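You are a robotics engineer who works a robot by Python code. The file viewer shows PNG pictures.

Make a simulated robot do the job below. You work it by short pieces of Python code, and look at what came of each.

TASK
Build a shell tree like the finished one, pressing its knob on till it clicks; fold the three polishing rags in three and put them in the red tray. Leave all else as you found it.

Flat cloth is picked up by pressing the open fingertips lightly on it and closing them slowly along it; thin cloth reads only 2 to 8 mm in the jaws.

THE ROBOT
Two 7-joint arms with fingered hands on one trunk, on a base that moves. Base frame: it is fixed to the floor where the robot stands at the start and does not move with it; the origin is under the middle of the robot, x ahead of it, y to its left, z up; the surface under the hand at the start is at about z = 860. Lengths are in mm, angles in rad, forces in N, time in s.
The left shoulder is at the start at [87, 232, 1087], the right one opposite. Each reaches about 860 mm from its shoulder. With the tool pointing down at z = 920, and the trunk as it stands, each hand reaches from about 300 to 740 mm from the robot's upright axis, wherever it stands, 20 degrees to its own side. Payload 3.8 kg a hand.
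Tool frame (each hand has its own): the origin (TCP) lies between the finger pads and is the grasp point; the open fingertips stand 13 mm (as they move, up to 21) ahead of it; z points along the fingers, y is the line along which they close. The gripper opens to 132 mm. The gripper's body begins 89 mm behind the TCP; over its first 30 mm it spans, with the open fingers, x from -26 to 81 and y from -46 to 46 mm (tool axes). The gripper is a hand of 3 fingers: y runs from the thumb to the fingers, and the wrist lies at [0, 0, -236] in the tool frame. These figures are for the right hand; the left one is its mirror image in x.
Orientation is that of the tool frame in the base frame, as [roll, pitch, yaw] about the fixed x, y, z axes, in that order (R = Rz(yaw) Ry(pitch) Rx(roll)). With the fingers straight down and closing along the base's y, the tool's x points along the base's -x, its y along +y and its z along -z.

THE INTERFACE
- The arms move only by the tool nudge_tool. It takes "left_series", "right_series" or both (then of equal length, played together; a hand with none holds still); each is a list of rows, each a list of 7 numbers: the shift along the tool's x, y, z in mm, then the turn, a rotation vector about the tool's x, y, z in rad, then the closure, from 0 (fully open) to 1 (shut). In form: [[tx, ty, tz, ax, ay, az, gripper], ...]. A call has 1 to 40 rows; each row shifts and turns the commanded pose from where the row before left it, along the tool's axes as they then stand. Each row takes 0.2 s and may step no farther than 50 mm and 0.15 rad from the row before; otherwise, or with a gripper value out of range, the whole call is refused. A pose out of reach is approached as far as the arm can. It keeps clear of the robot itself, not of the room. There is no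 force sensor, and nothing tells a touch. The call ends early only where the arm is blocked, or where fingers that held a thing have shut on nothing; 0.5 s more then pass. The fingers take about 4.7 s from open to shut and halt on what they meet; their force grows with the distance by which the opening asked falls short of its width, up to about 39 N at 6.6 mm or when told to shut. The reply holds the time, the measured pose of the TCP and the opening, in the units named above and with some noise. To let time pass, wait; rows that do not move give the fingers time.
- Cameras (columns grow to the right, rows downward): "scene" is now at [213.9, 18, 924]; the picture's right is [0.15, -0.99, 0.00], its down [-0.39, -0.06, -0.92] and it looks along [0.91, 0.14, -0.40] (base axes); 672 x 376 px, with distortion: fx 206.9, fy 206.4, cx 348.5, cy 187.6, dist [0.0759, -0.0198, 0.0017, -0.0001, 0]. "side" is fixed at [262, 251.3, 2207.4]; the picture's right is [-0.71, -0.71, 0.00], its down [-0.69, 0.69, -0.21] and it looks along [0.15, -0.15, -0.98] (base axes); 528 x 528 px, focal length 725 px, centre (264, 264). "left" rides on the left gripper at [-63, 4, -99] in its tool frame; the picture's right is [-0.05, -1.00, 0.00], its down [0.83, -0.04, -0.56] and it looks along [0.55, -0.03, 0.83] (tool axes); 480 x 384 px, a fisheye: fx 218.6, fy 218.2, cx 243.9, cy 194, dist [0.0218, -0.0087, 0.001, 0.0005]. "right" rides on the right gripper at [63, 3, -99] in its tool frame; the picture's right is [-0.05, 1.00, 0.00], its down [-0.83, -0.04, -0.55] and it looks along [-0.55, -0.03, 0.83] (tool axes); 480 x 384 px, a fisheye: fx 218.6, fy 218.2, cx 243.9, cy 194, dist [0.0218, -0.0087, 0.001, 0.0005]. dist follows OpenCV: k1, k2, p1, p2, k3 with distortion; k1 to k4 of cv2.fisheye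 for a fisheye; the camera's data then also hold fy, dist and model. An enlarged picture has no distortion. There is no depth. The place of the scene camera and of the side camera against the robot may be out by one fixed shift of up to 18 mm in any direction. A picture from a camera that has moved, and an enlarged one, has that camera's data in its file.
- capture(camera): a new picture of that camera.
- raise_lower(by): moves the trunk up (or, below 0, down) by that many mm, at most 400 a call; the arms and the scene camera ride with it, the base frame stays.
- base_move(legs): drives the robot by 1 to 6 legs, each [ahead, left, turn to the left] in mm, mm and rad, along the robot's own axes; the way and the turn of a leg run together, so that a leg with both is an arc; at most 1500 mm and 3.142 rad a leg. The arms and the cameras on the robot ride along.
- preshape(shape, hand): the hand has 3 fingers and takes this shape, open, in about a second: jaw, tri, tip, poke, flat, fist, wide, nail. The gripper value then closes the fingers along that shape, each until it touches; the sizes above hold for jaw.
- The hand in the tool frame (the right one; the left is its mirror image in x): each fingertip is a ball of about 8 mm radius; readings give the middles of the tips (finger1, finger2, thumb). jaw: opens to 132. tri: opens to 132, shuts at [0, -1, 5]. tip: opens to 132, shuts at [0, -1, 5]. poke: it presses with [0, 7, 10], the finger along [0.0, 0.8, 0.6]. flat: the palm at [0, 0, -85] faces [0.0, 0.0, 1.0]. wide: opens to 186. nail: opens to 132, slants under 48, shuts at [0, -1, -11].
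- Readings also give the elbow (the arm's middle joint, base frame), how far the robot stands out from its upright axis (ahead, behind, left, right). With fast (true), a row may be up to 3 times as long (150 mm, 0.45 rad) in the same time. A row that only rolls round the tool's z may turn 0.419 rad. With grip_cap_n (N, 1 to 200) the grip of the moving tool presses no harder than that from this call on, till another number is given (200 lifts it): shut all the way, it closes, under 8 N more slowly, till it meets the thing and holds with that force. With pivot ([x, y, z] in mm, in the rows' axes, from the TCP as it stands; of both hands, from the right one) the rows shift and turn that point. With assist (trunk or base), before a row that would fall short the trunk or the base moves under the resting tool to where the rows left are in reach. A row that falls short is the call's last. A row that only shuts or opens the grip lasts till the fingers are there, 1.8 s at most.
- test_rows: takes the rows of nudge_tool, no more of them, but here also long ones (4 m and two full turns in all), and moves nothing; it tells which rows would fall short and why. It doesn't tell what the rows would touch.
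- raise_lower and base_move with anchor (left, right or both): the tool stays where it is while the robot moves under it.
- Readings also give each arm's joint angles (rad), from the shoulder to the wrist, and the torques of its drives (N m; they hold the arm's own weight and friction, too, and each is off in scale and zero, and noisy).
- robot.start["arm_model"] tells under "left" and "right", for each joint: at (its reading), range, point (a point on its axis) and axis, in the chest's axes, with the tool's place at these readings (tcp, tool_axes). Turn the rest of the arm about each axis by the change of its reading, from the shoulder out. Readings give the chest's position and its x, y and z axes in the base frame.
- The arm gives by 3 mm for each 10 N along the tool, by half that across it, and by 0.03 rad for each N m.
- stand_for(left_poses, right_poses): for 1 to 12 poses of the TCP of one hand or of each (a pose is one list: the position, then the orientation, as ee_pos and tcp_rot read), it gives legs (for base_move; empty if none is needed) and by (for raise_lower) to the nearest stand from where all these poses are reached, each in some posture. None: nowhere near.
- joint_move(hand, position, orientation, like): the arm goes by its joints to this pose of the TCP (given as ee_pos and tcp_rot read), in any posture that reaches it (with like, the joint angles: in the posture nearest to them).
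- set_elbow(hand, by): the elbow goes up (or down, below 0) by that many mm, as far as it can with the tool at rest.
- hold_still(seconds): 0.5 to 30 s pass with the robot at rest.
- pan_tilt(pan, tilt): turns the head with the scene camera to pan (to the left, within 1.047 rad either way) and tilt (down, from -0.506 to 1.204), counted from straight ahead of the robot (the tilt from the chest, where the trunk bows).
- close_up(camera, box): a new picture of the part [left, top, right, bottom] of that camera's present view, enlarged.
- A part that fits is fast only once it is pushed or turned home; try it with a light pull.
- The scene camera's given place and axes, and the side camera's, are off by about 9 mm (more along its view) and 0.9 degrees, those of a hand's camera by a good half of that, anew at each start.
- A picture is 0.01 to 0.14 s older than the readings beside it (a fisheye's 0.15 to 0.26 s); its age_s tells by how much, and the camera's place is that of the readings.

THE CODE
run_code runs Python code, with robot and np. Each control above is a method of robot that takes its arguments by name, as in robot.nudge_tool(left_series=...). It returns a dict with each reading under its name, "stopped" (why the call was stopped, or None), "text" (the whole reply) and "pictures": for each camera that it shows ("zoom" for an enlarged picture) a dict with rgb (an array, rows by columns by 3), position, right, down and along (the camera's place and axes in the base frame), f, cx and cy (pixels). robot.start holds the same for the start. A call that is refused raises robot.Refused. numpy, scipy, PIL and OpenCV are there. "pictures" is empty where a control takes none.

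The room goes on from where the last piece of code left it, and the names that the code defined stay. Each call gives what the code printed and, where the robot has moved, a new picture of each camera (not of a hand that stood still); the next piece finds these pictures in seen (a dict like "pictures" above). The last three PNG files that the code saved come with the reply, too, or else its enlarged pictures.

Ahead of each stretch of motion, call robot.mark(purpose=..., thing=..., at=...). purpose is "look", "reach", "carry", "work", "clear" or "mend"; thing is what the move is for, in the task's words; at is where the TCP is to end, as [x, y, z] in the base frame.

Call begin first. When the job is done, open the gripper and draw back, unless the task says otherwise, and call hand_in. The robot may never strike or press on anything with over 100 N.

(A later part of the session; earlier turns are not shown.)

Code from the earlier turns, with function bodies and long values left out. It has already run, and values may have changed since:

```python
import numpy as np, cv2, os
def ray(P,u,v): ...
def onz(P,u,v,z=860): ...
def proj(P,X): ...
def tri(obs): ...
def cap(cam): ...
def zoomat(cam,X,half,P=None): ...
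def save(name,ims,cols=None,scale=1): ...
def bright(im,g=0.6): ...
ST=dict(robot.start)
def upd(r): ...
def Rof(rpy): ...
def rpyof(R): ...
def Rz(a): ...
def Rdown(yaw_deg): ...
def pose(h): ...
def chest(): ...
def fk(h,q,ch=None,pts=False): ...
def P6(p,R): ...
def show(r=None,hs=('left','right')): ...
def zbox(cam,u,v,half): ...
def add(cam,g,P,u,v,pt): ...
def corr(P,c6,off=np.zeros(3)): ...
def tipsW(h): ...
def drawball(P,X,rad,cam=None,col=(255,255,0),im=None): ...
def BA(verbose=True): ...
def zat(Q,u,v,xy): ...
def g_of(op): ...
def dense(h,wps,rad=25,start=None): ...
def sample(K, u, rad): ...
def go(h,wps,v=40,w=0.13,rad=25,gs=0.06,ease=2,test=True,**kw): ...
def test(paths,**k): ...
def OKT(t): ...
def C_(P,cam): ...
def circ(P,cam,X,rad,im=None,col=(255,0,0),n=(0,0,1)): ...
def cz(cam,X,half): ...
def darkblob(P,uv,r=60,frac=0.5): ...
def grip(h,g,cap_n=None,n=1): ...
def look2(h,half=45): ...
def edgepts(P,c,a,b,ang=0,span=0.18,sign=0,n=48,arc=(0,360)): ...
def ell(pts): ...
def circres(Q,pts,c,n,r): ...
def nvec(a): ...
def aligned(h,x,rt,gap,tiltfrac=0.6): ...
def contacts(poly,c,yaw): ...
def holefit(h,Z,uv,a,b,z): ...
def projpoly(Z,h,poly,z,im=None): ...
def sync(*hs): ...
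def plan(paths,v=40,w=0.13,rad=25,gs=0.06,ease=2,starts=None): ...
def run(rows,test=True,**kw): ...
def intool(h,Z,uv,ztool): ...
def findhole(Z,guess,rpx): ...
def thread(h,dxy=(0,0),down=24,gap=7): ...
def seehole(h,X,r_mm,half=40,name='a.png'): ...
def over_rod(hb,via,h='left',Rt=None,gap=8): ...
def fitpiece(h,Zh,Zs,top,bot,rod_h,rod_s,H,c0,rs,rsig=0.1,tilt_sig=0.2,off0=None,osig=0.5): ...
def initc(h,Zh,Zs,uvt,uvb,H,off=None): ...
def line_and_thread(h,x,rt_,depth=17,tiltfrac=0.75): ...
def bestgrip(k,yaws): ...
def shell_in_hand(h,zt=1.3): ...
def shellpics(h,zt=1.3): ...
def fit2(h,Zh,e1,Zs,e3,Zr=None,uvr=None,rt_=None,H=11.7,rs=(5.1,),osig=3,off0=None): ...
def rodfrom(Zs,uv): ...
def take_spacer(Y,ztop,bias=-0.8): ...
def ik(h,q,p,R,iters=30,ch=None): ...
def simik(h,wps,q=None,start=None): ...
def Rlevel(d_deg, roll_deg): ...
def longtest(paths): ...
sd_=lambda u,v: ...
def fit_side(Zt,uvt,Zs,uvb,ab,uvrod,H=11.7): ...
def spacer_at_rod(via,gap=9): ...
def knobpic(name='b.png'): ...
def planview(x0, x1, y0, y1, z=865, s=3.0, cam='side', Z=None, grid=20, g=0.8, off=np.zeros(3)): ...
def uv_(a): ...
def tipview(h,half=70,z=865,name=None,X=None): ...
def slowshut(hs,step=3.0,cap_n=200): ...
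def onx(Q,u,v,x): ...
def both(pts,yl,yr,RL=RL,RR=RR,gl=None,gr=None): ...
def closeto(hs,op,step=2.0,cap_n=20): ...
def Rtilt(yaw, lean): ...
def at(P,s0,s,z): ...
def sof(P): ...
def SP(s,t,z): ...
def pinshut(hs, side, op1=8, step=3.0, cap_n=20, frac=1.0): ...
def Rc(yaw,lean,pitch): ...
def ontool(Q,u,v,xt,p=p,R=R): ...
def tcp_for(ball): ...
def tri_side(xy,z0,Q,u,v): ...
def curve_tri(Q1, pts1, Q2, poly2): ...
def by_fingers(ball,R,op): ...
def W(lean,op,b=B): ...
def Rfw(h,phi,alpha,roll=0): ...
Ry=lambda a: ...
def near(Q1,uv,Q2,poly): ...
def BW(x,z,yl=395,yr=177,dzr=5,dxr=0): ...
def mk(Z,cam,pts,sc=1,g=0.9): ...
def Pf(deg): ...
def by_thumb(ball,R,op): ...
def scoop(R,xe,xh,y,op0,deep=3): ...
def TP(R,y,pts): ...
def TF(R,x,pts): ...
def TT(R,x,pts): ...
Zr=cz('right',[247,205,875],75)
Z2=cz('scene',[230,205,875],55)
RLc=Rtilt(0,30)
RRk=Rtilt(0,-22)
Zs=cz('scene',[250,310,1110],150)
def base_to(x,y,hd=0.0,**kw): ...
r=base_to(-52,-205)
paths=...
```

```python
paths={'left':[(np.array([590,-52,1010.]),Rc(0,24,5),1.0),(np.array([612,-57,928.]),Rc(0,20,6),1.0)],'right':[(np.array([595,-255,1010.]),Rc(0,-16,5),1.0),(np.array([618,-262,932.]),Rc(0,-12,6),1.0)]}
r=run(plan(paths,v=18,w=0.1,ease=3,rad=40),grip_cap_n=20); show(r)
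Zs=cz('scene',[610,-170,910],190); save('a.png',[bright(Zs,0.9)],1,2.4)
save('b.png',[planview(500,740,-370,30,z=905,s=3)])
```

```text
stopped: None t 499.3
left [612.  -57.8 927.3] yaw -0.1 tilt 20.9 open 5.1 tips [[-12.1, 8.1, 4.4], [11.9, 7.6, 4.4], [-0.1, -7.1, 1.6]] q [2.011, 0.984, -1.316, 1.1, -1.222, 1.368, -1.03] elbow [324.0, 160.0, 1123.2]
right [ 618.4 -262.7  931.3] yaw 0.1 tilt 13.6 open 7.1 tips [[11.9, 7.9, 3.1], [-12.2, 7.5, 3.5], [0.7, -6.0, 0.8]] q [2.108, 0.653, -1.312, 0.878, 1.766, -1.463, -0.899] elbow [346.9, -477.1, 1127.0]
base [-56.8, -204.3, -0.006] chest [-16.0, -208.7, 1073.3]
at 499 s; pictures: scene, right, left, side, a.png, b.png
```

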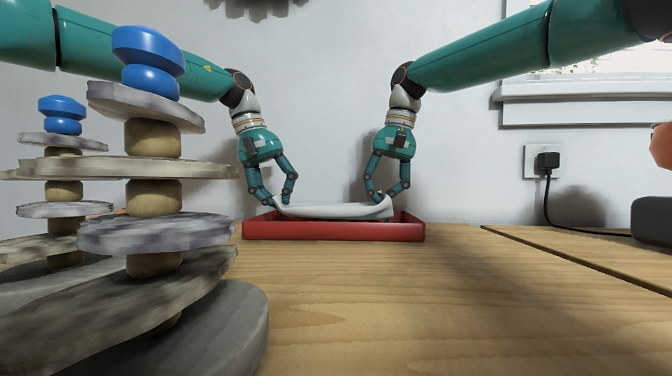

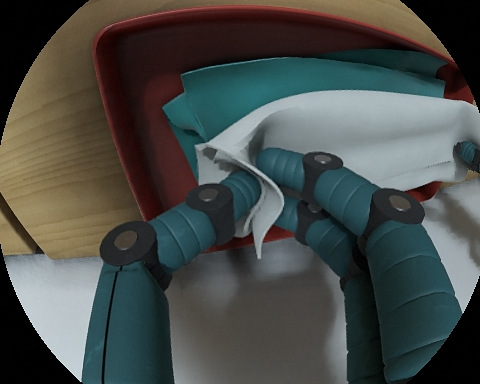

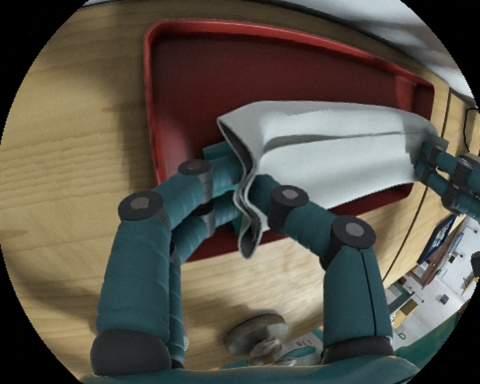

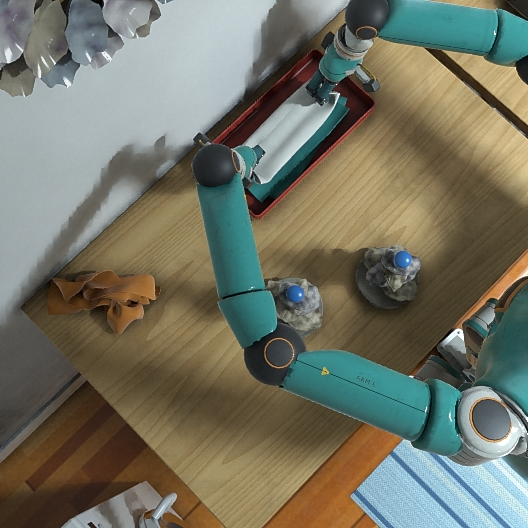

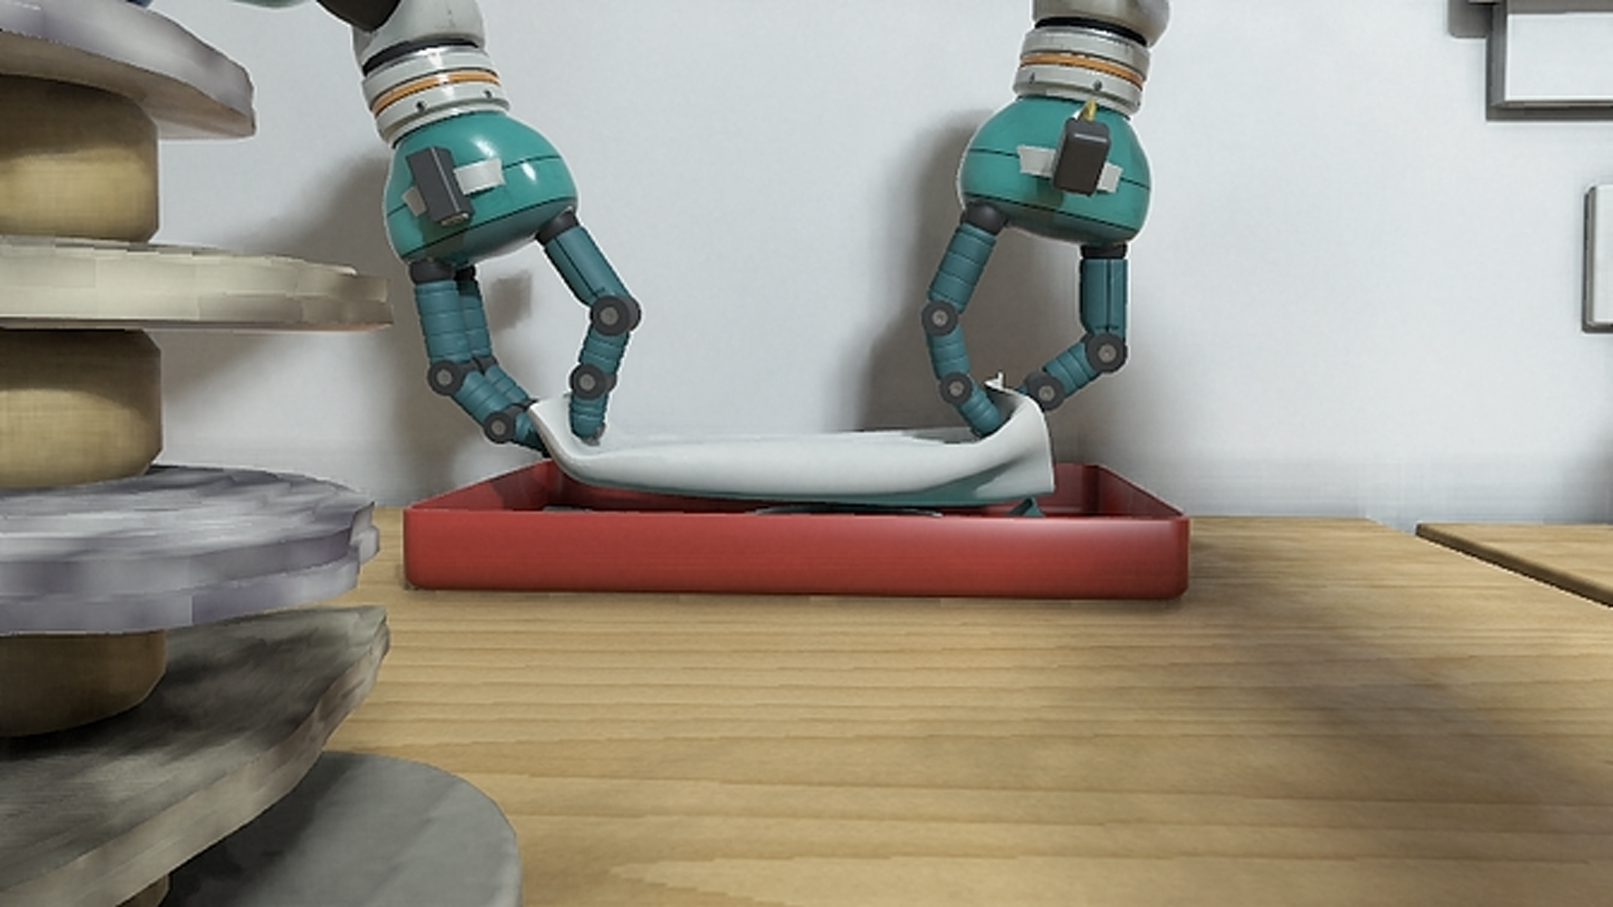

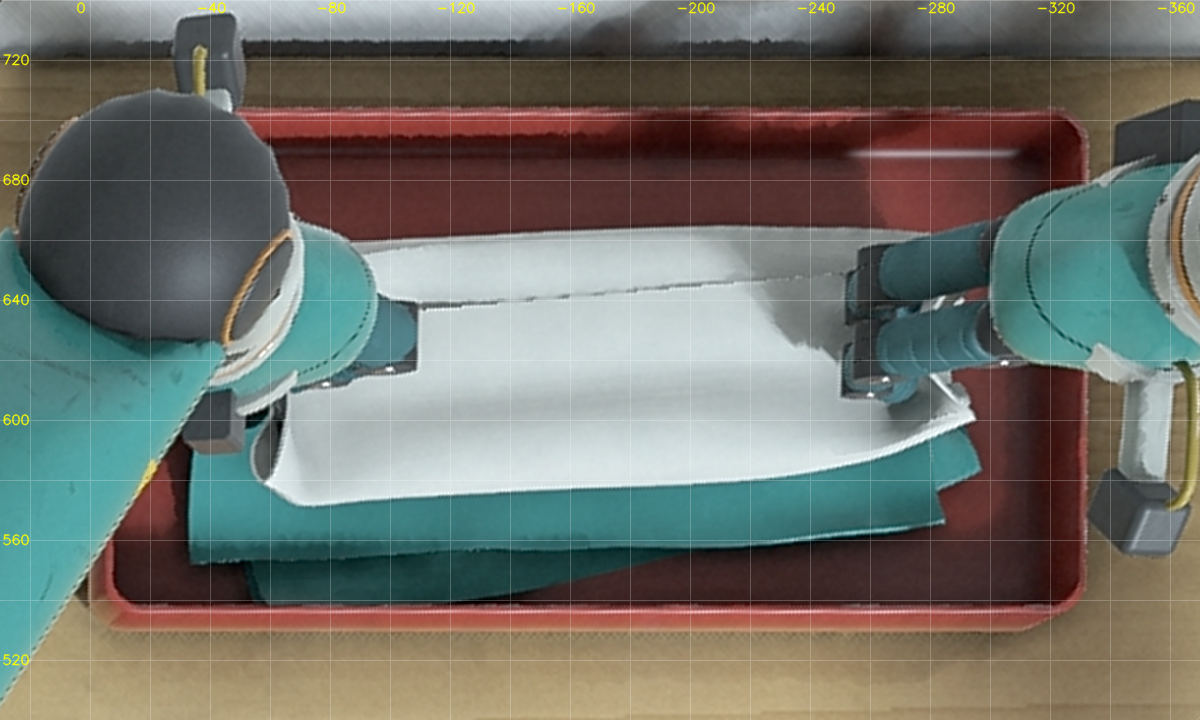

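```python
paths={'left':[(np.array([600,-58,899.]),Rc(0,17,6),1.0)],'right':[(np.array([615,-265,899.]),Rc(0,-10,6),1.0)]}
r=run(plan(paths,v=8,ease=2),grip_cap_n=20); show(r)
robot.mark(purpose='clear',thing='white polishing rag in the red tray',at=[612,-305,950])
paths={'left':[(np.array([600,-52,902.]),Rc(0,10,6),g_of(27)),(np.array([600,-47,912.]),Rc(0,8,6),g_of(29)),(np.array([598,-42,950.]),Rc(0,6,5),g_of(30))],
       'right':[(np.array([615,-277,902.]),Rc(0,-5,6),g_of(28)),(np.array([615,-292,912.]),Rc(0,-2,6),g_of(29)),(np.array([612,-308,945.]),Rc(0,0,5),g_of(30))]}
r=run(plan(paths,v=7,gs=0.035,rad=6,ease=1),grip_cap_n=20); show(r)
Zs=cz('scene',[610,-170,910],190); save('a.png',[bright(Zs,0.9)],1,2.4)
save('b.png',[planview(500,740,-370,30,z=895,s=3)])
```

```text
left measured - commanded [ 0.4 -1.4 -0.5] ang 0.005
stopped: None t 501.3
left [600.4 -59.4 898.5] yaw 0.0 tilt 18.3 open 5.1 tips [[-12.1, 8.1, 4.4], [11.9, 7.6, 4.4], [-0.1, -7.1, 1.6]] q [1.981, 1.0, -1.346, 1.199, -1.274, 1.321, -0.96] elbow [321.9, 167.1, 1114.9]
right [ 615.3 -265.2  897.9] yaw 0.2 tilt 11.8 open 7.1 tips [[11.9, 7.9, 3.1], [-11.8, 7.6, 3.0], [0.7, -6.0, 0.8]] q [2.063, 0.653, -1.33, 0.929, 1.721, -1.428, -0.867] elbow [349.1, -481.0, 1112.1]
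base [-56.8, -204.3, -0.006] chest [-16.1, -208.6, 1073.3]
stopped: None t 505.0
left [598.6 -42.8 949.8] yaw -0.1 tilt 7.7 open 29.6 tips [[-12.4, 23.6, 5.8], [12.1, 22.9, 4.2], [-0.2, -24.6, 3.9]] q [2.138, 0.944, -1.429, 1.122, -1.328, 1.513, -0.918] elbow [325.8, 140.0, 1156.0]
right [ 612.3 -308.6  944.8] yaw -0.0 tilt 4.8 open 28.9 tips [[11.6, 22.0, 5.1], [-12.4, 22.1, 5.0], [0.0, -23.8, 3.9]] q [2.169, 0.654, -1.395, 0.866, 1.695, -1.6, -0.894] elbow [345.0, -472.8, 1147.0]
base [-56.8, -204.3, -0.006] chest [-16.5, -208.4, 1074.6]
at 505 s; pictures: scene, right, left, side, a.png, b.png
```

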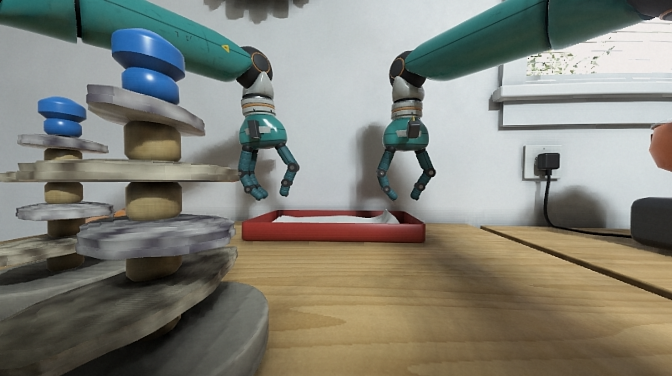

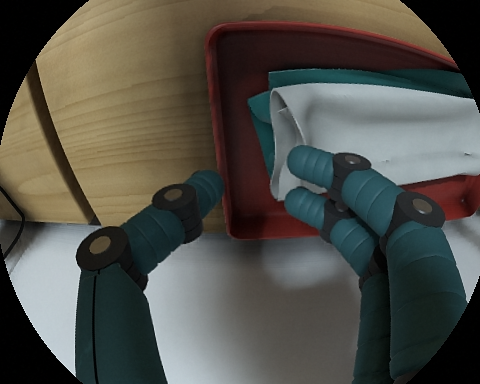

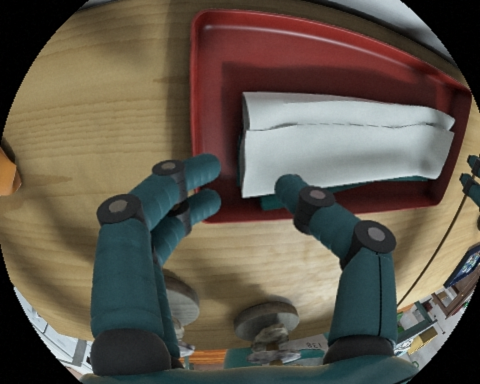

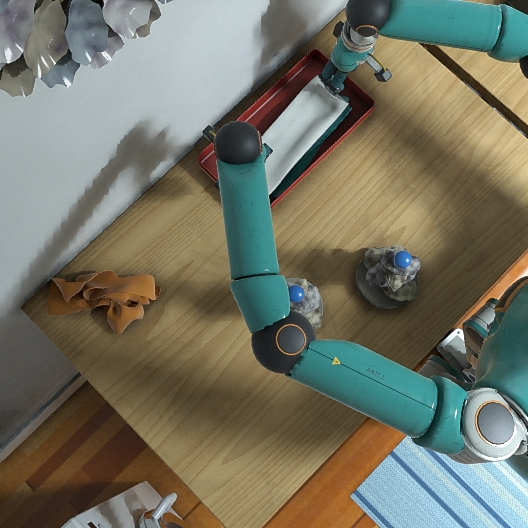

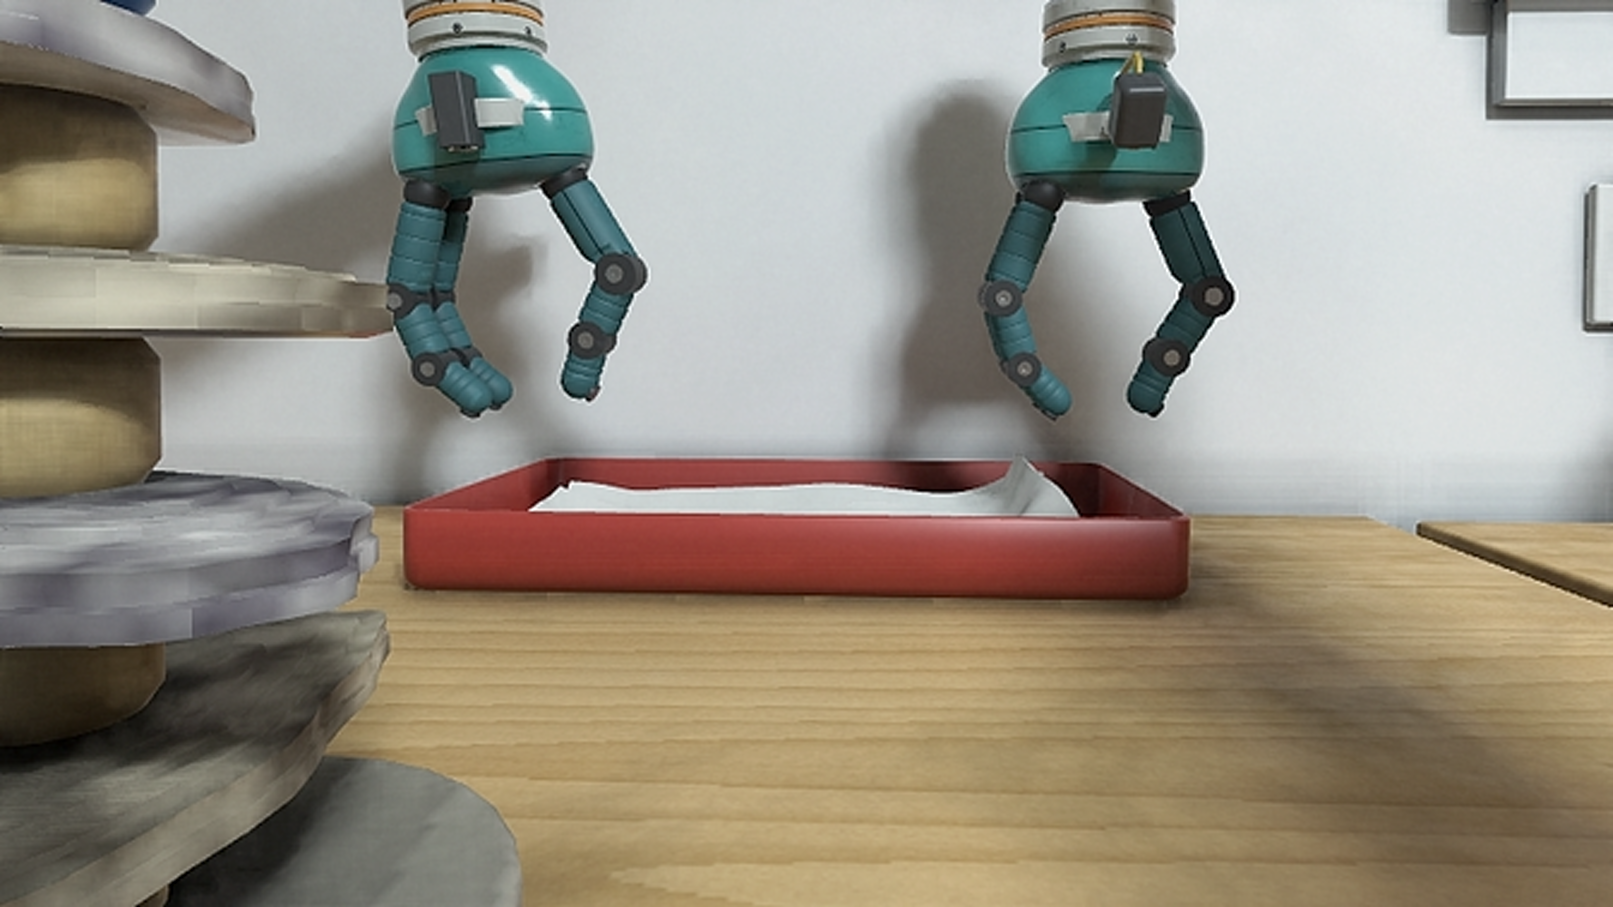

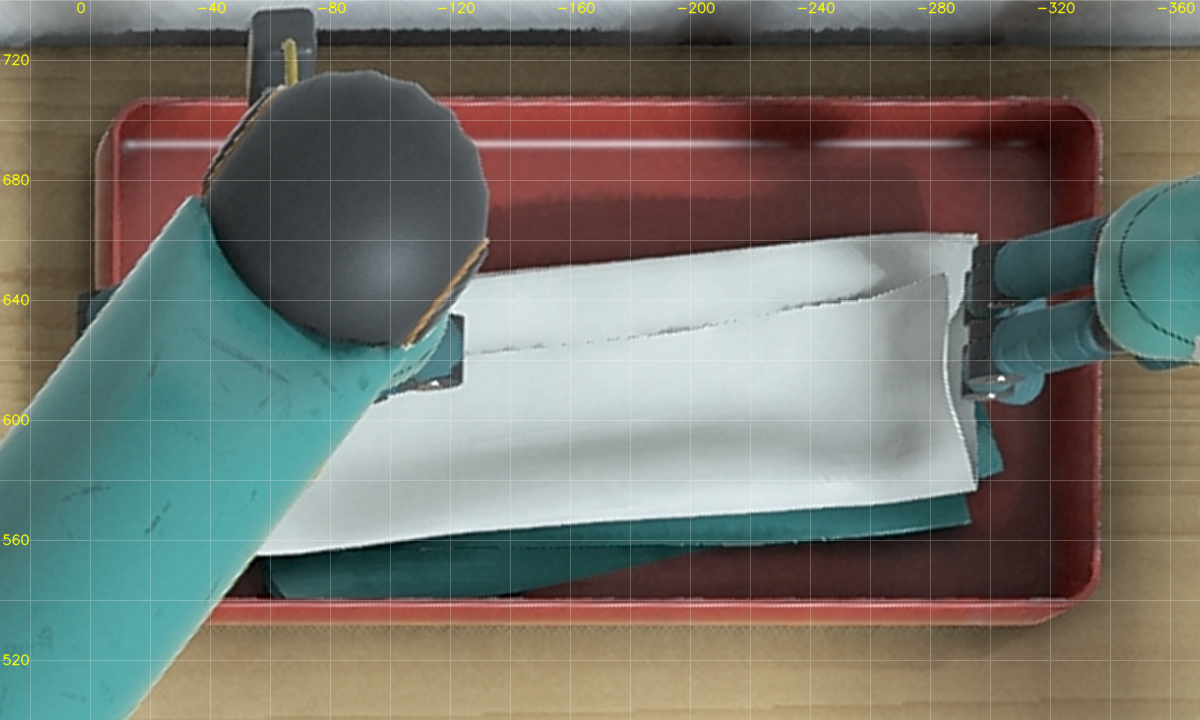

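```python
Zo=cz('side',[645,300,880],62)
save('a.png',[bright(Zo,0.6)],1,2.6)
save('b.png',[planview(540,750,180,420,z=875,s=5.5,Z=Zo,g=0.6)])
```

```text
at 505 s; pictures: a.png, b.png
```

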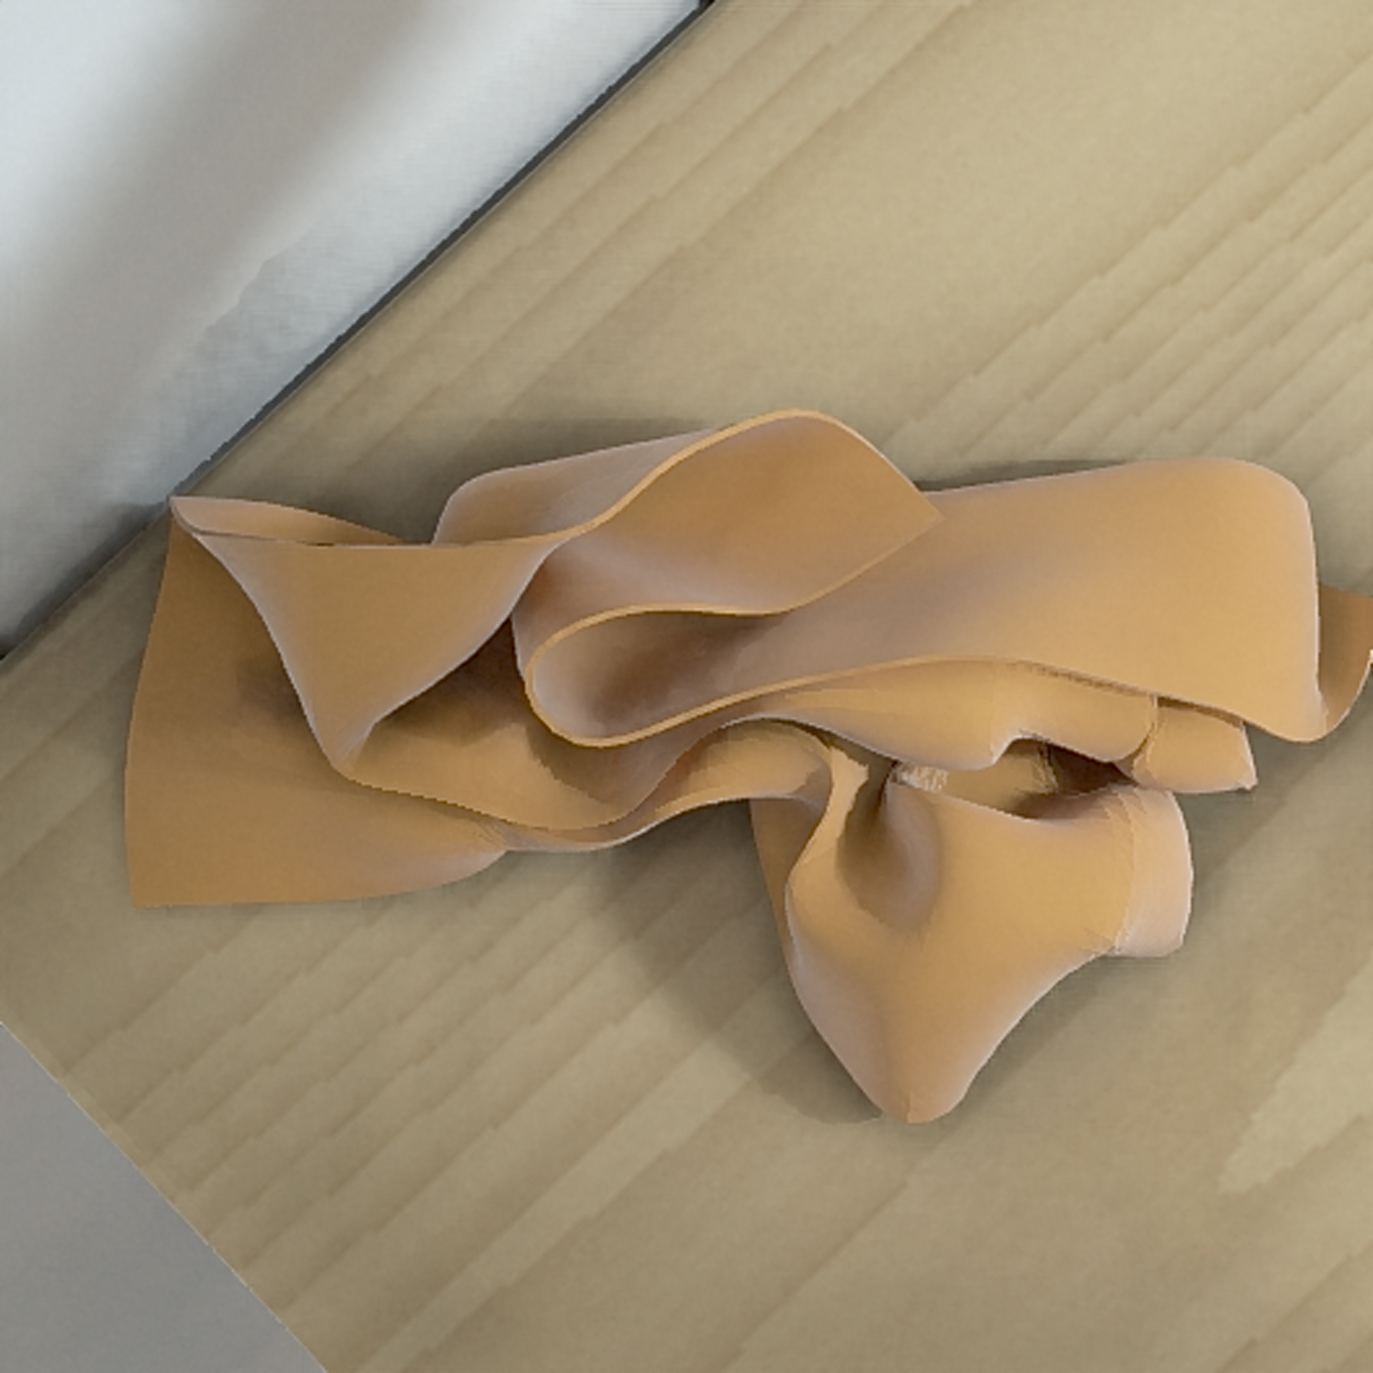

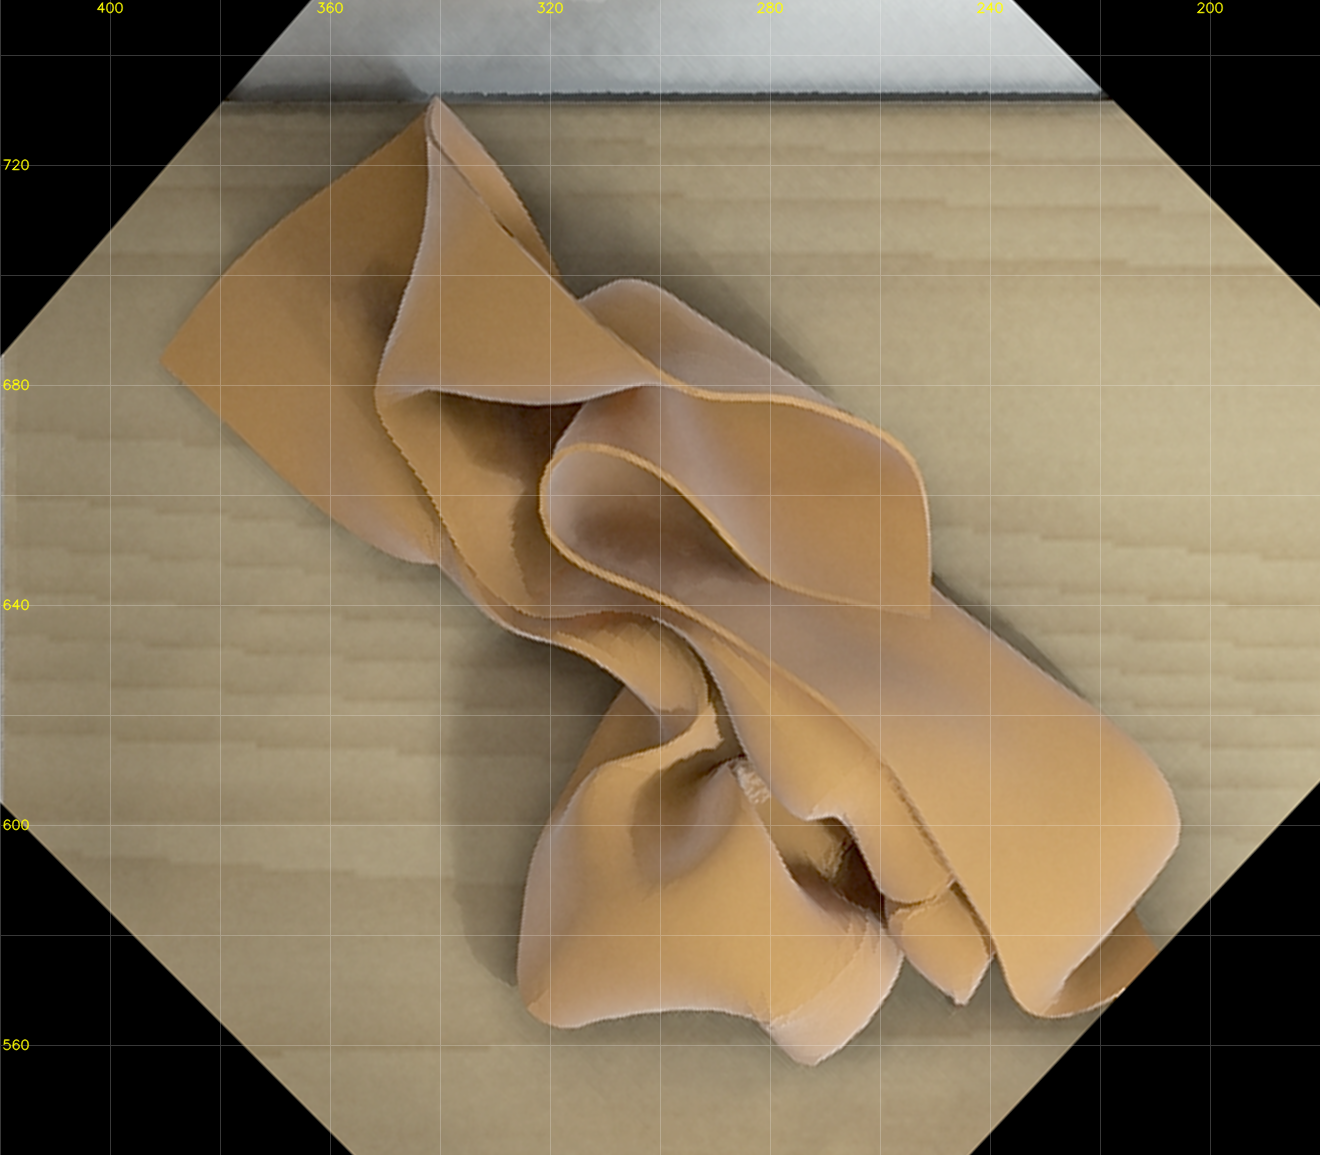

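```python
Qo=C_(Zo,'side'); 
for z in (880,890,900,910,920): print(z,onz(Qo,942/2.6,519/2.6,z))
Zh=cz('scene',[630,270,890],30)
Kray=[onz(Qo,942/2.6,519/2.6,z) for z in (870,880,890,900,910,920,930)]
save('a.png',[mk(Zh,'scene',Kray,2,0.6)])
Zl=cz('left',[600,250,890],45); save('b.png',[mk(Zl,'left',Kray,2,0.6)])
save('c.png',[mk(Z2,'scene',Kray,2,0.6)])
```

```text
880 [636.3 251.3 880. ]
890 [633.4 251.2 890. ]
900 [630.5 251.2 900. ]
910 [627.7 251.2 910. ]
920 [624.8 251.1 920. ]
at 505 s; pictures: a.png, b.png, c.png
```

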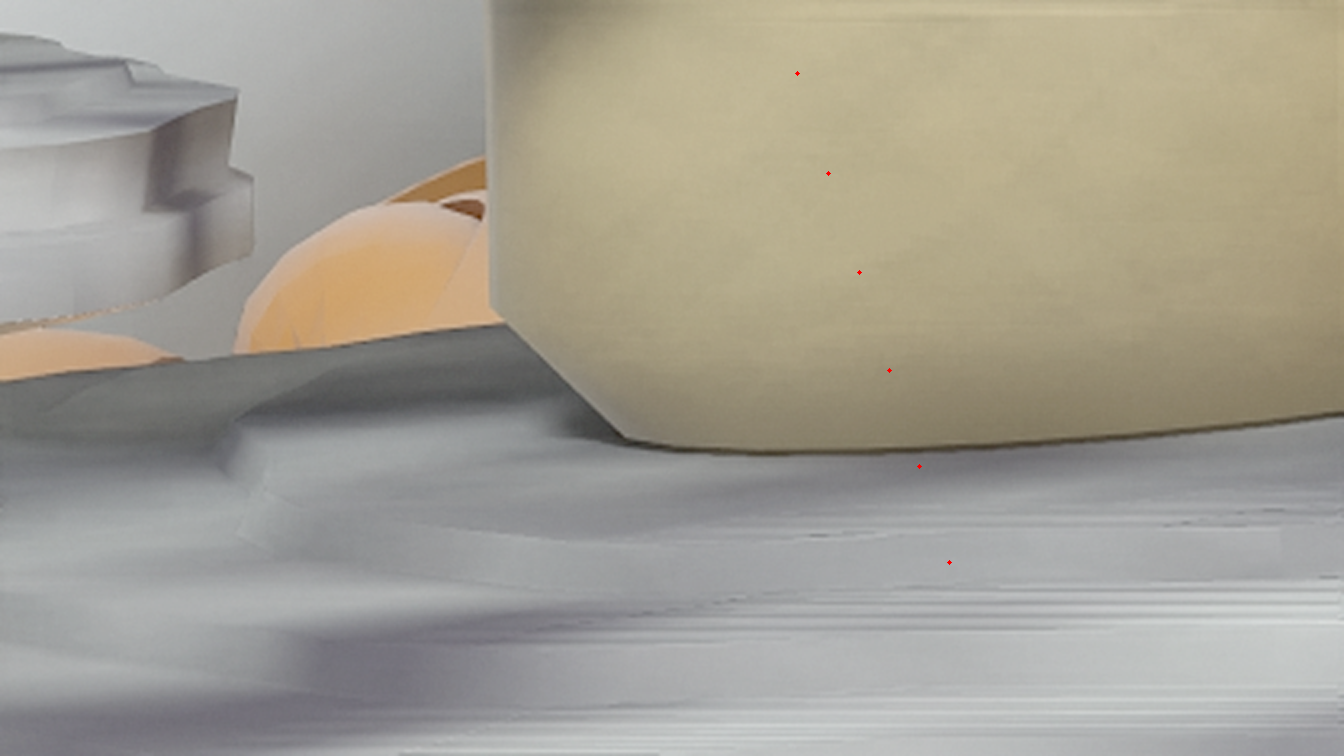

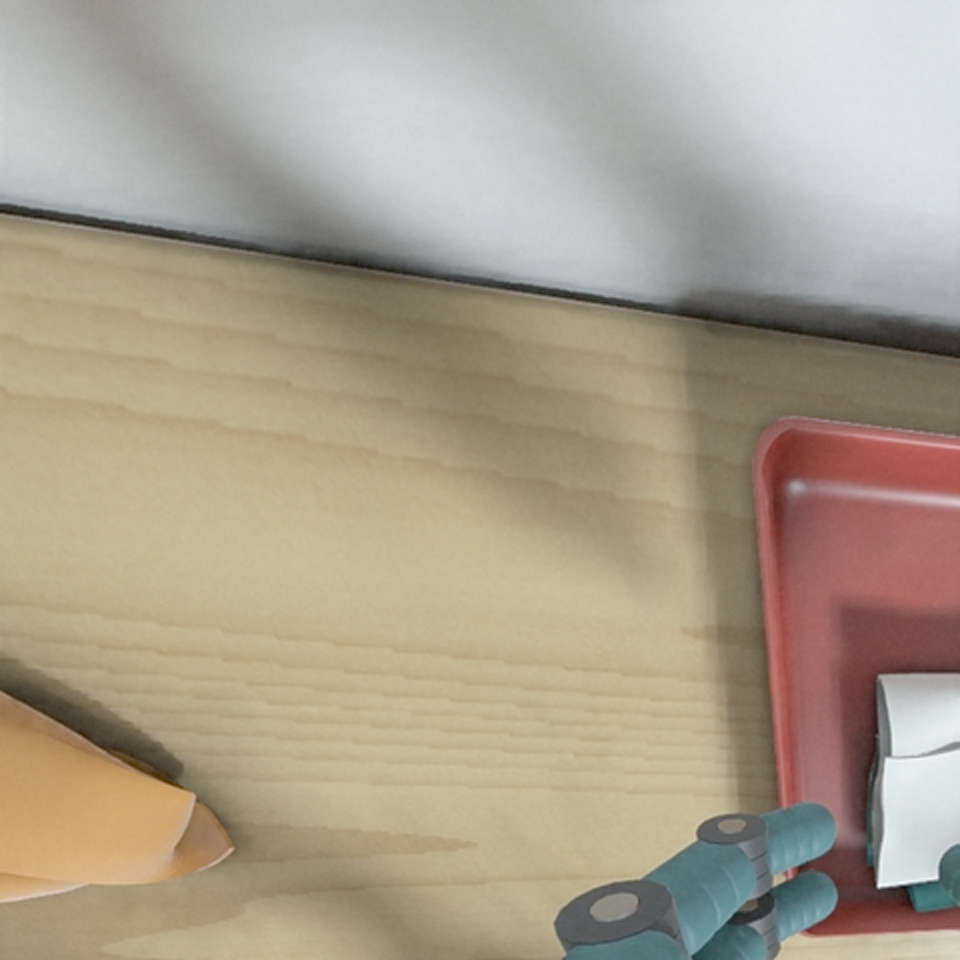

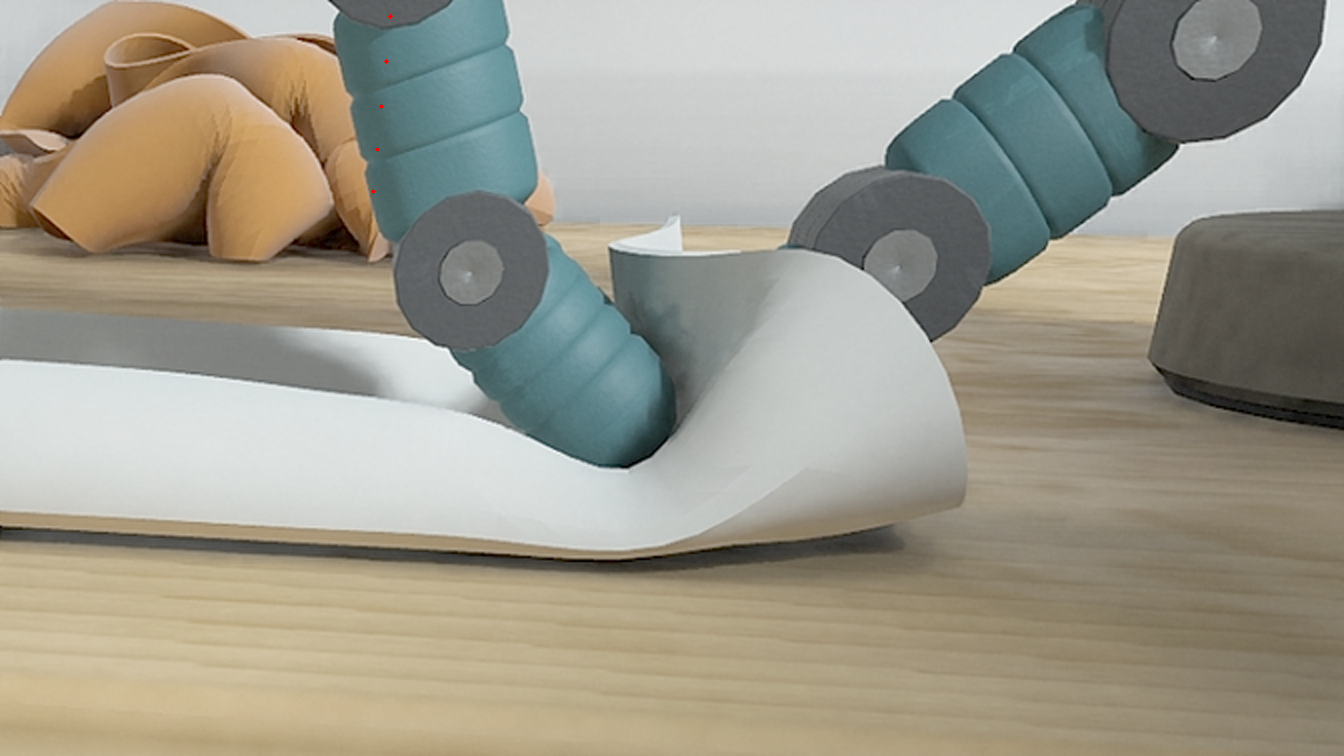

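```python
robot.mark(purpose='reach',thing='orange polishing rag',at=[560,330,1010])
paths={'left':[(np.array([560,-60,1020.]),Rc(-15,4,4),g_of(30))],'right':[(np.array([500,-310,1090.]),Rc(-30,0,0),g_of(45))]}
r=run(plan(paths,v=25,w=0.12))
r=base_to(-52,203); show(r)
Zh=cz('scene',[630,290,890],62); save('a.png',[mk(Zh,'scene',Kray,2.6,0.55)])
Zl=cz('left',[635,290,890],110); save('b.png',[mk(Zl,'left',Kray,2.4,0.55)])
```

```text
stopped: None t 512.0
left [ 561.7  361.2 1019.6] yaw -14.1 tilt 4.9 open 29.6 tips [[-12.4, 23.6, 5.8], [12.1, 22.9, 4.2], [-0.2, -24.6, 3.9]] q [2.264, 0.955, -1.398, 1.182, -1.281, 1.676, -1.077] elbow [316.1, 552.0, 1191.1]
right [ 505.4  109.8 1089.3] yaw -28.8 tilt 0.2 open 43.9 tips [[11.2, 30.7, 5.7], [-12.2, 30.2, 6.2], [-0.2, -30.9, 3.9]] q [2.405, 0.857, -1.351, 1.201, 1.934, -1.868, -0.129] elbow [317.2, -101.1, 1228.9]
base [-54.9, 203.2, 0.008] chest [-12.8, 204.0, 1074.1]
at 512 s; pictures: scene, right, left, side, a.png, b.png
```

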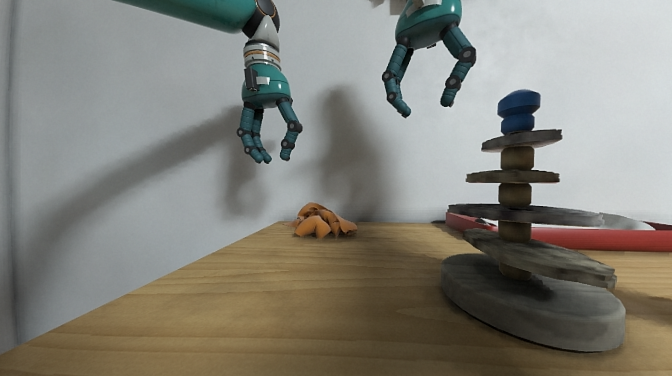

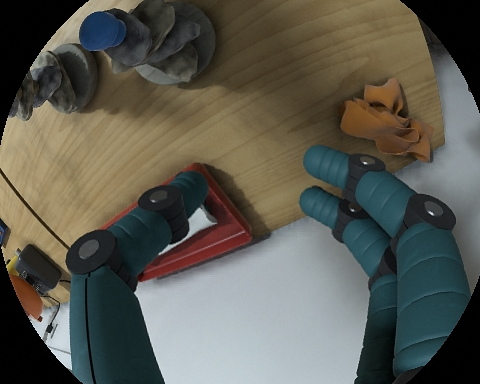

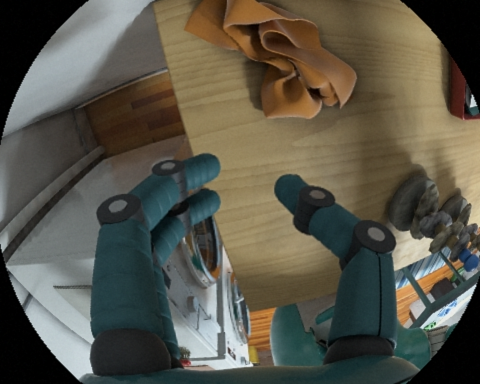

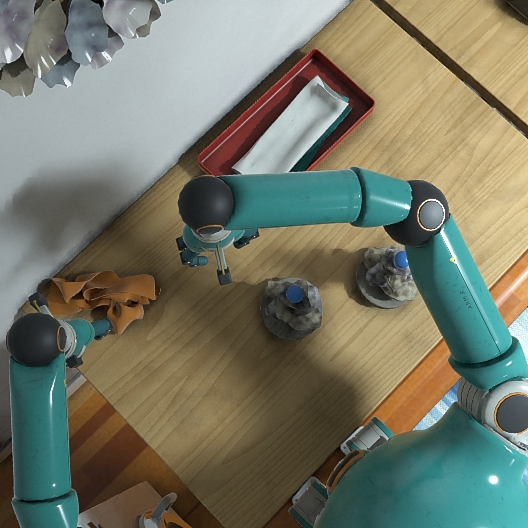

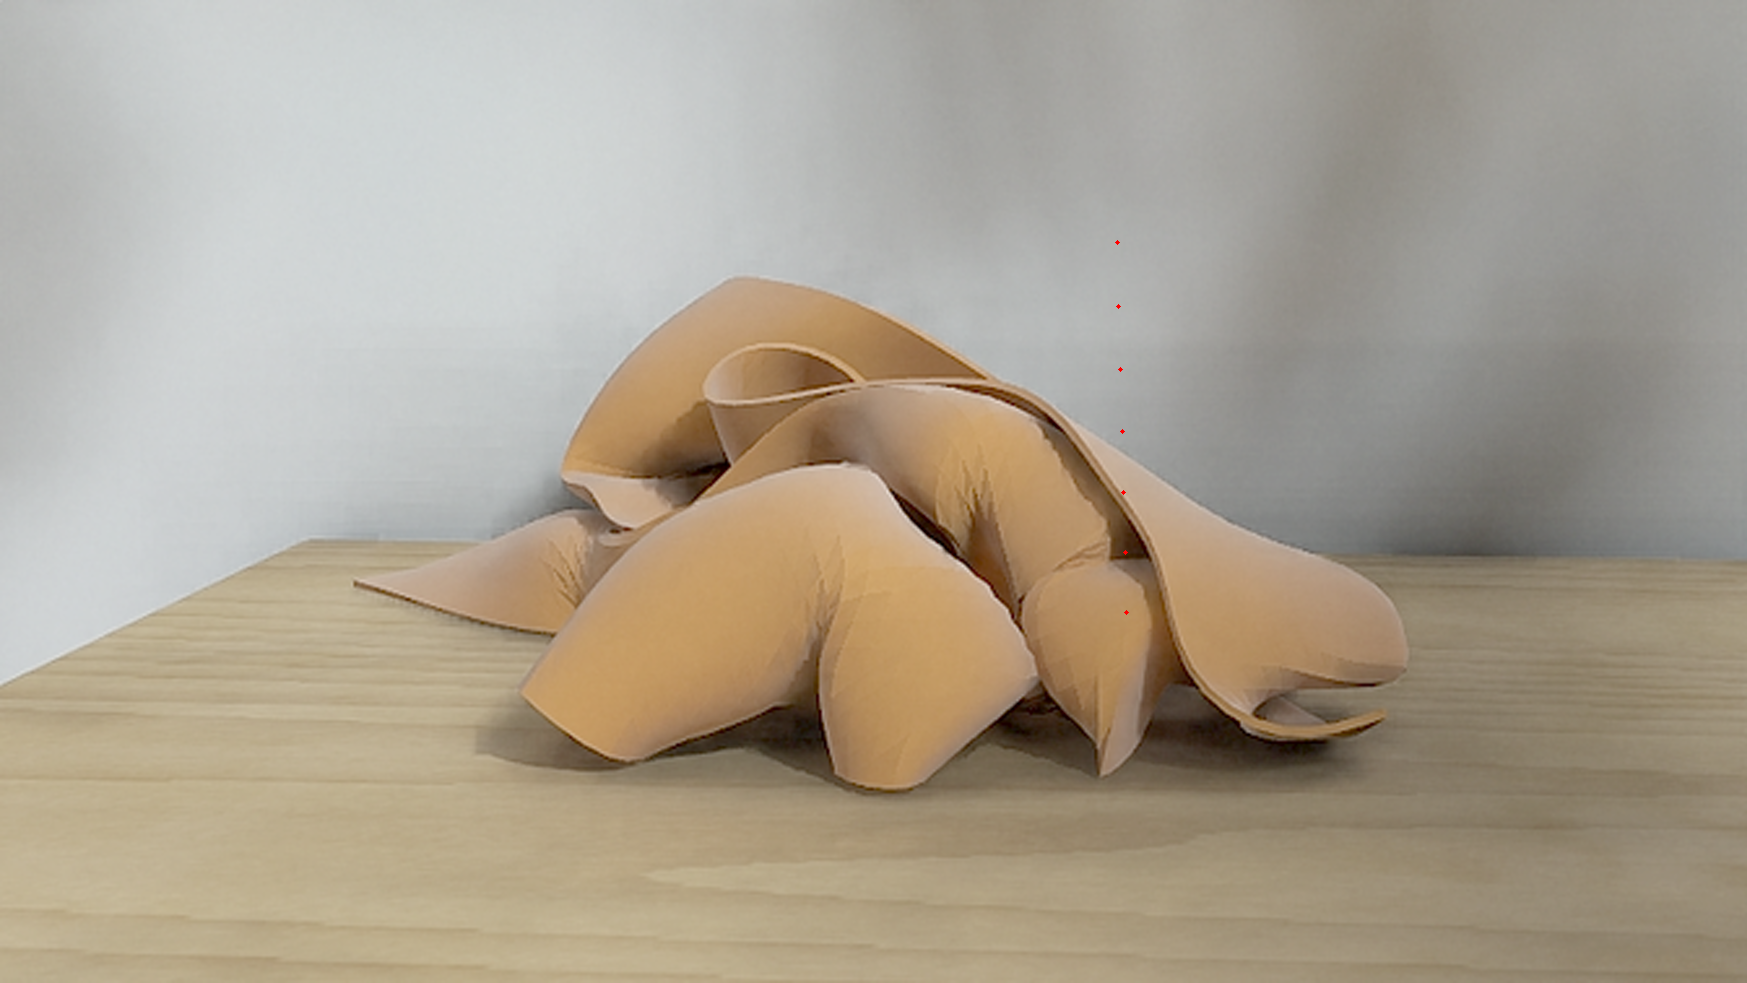

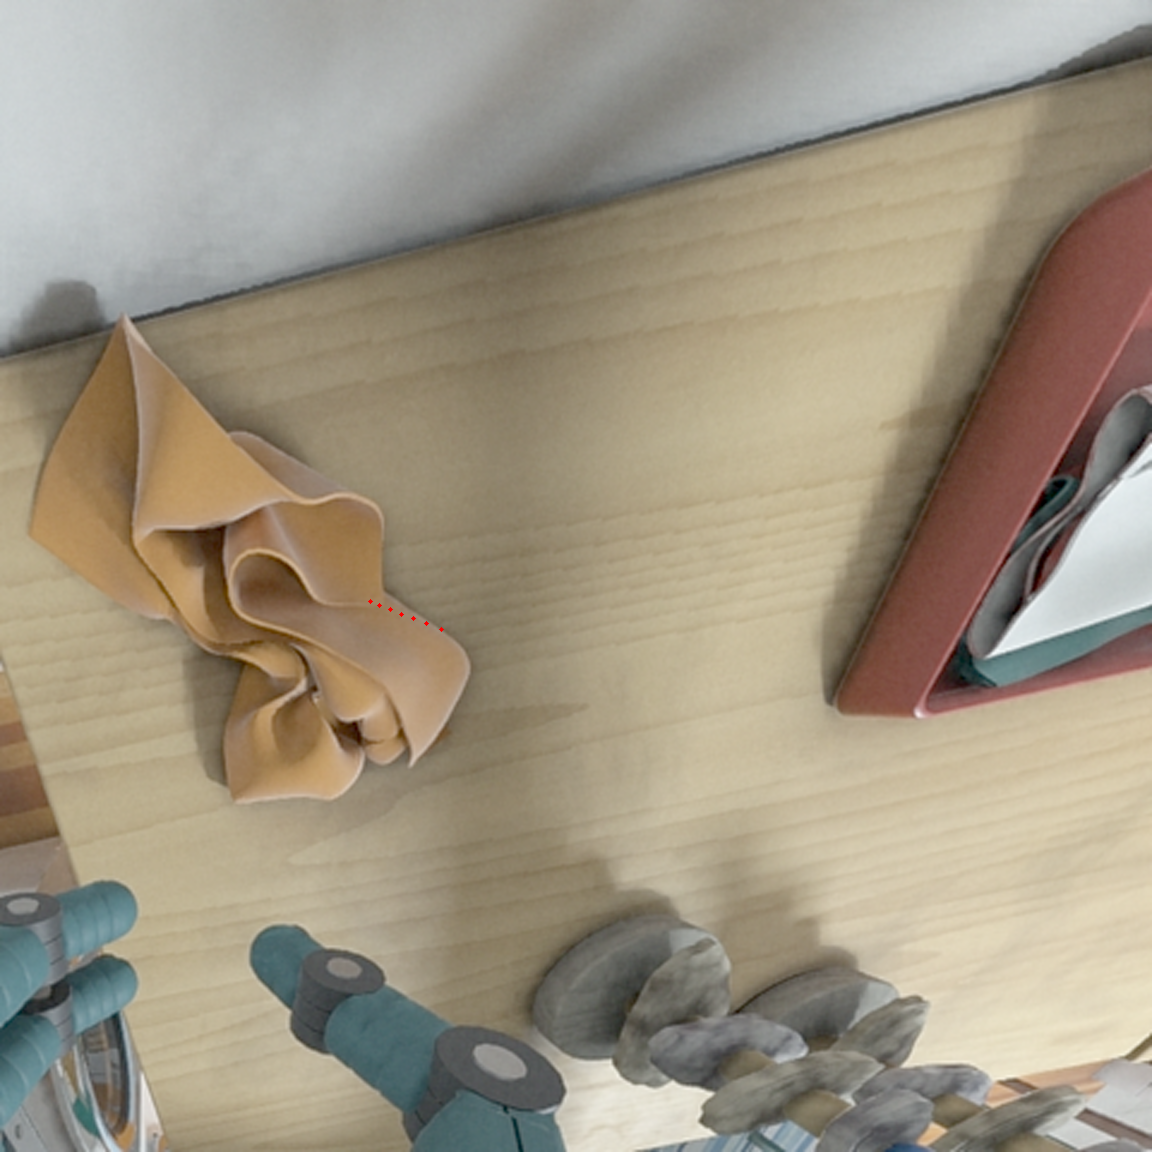

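```python
Zl=robot.close_up(camera='left',box=[255,0,375,120])['pictures']['zoom']; Ql=C_(Zl,'left')
Zr=robot.close_up(camera='right',box=[335,70,435,170])['pictures']['zoom']; Qr=C_(Zr,'right')
save('a.png',[mk(Zl,'left',Kray,2.4,0.55)]); save('b.png',[mk(Zr,'right',Kray,2.4,0.55)])
```

```text
at 512 s; pictures: a.png, b.png
```

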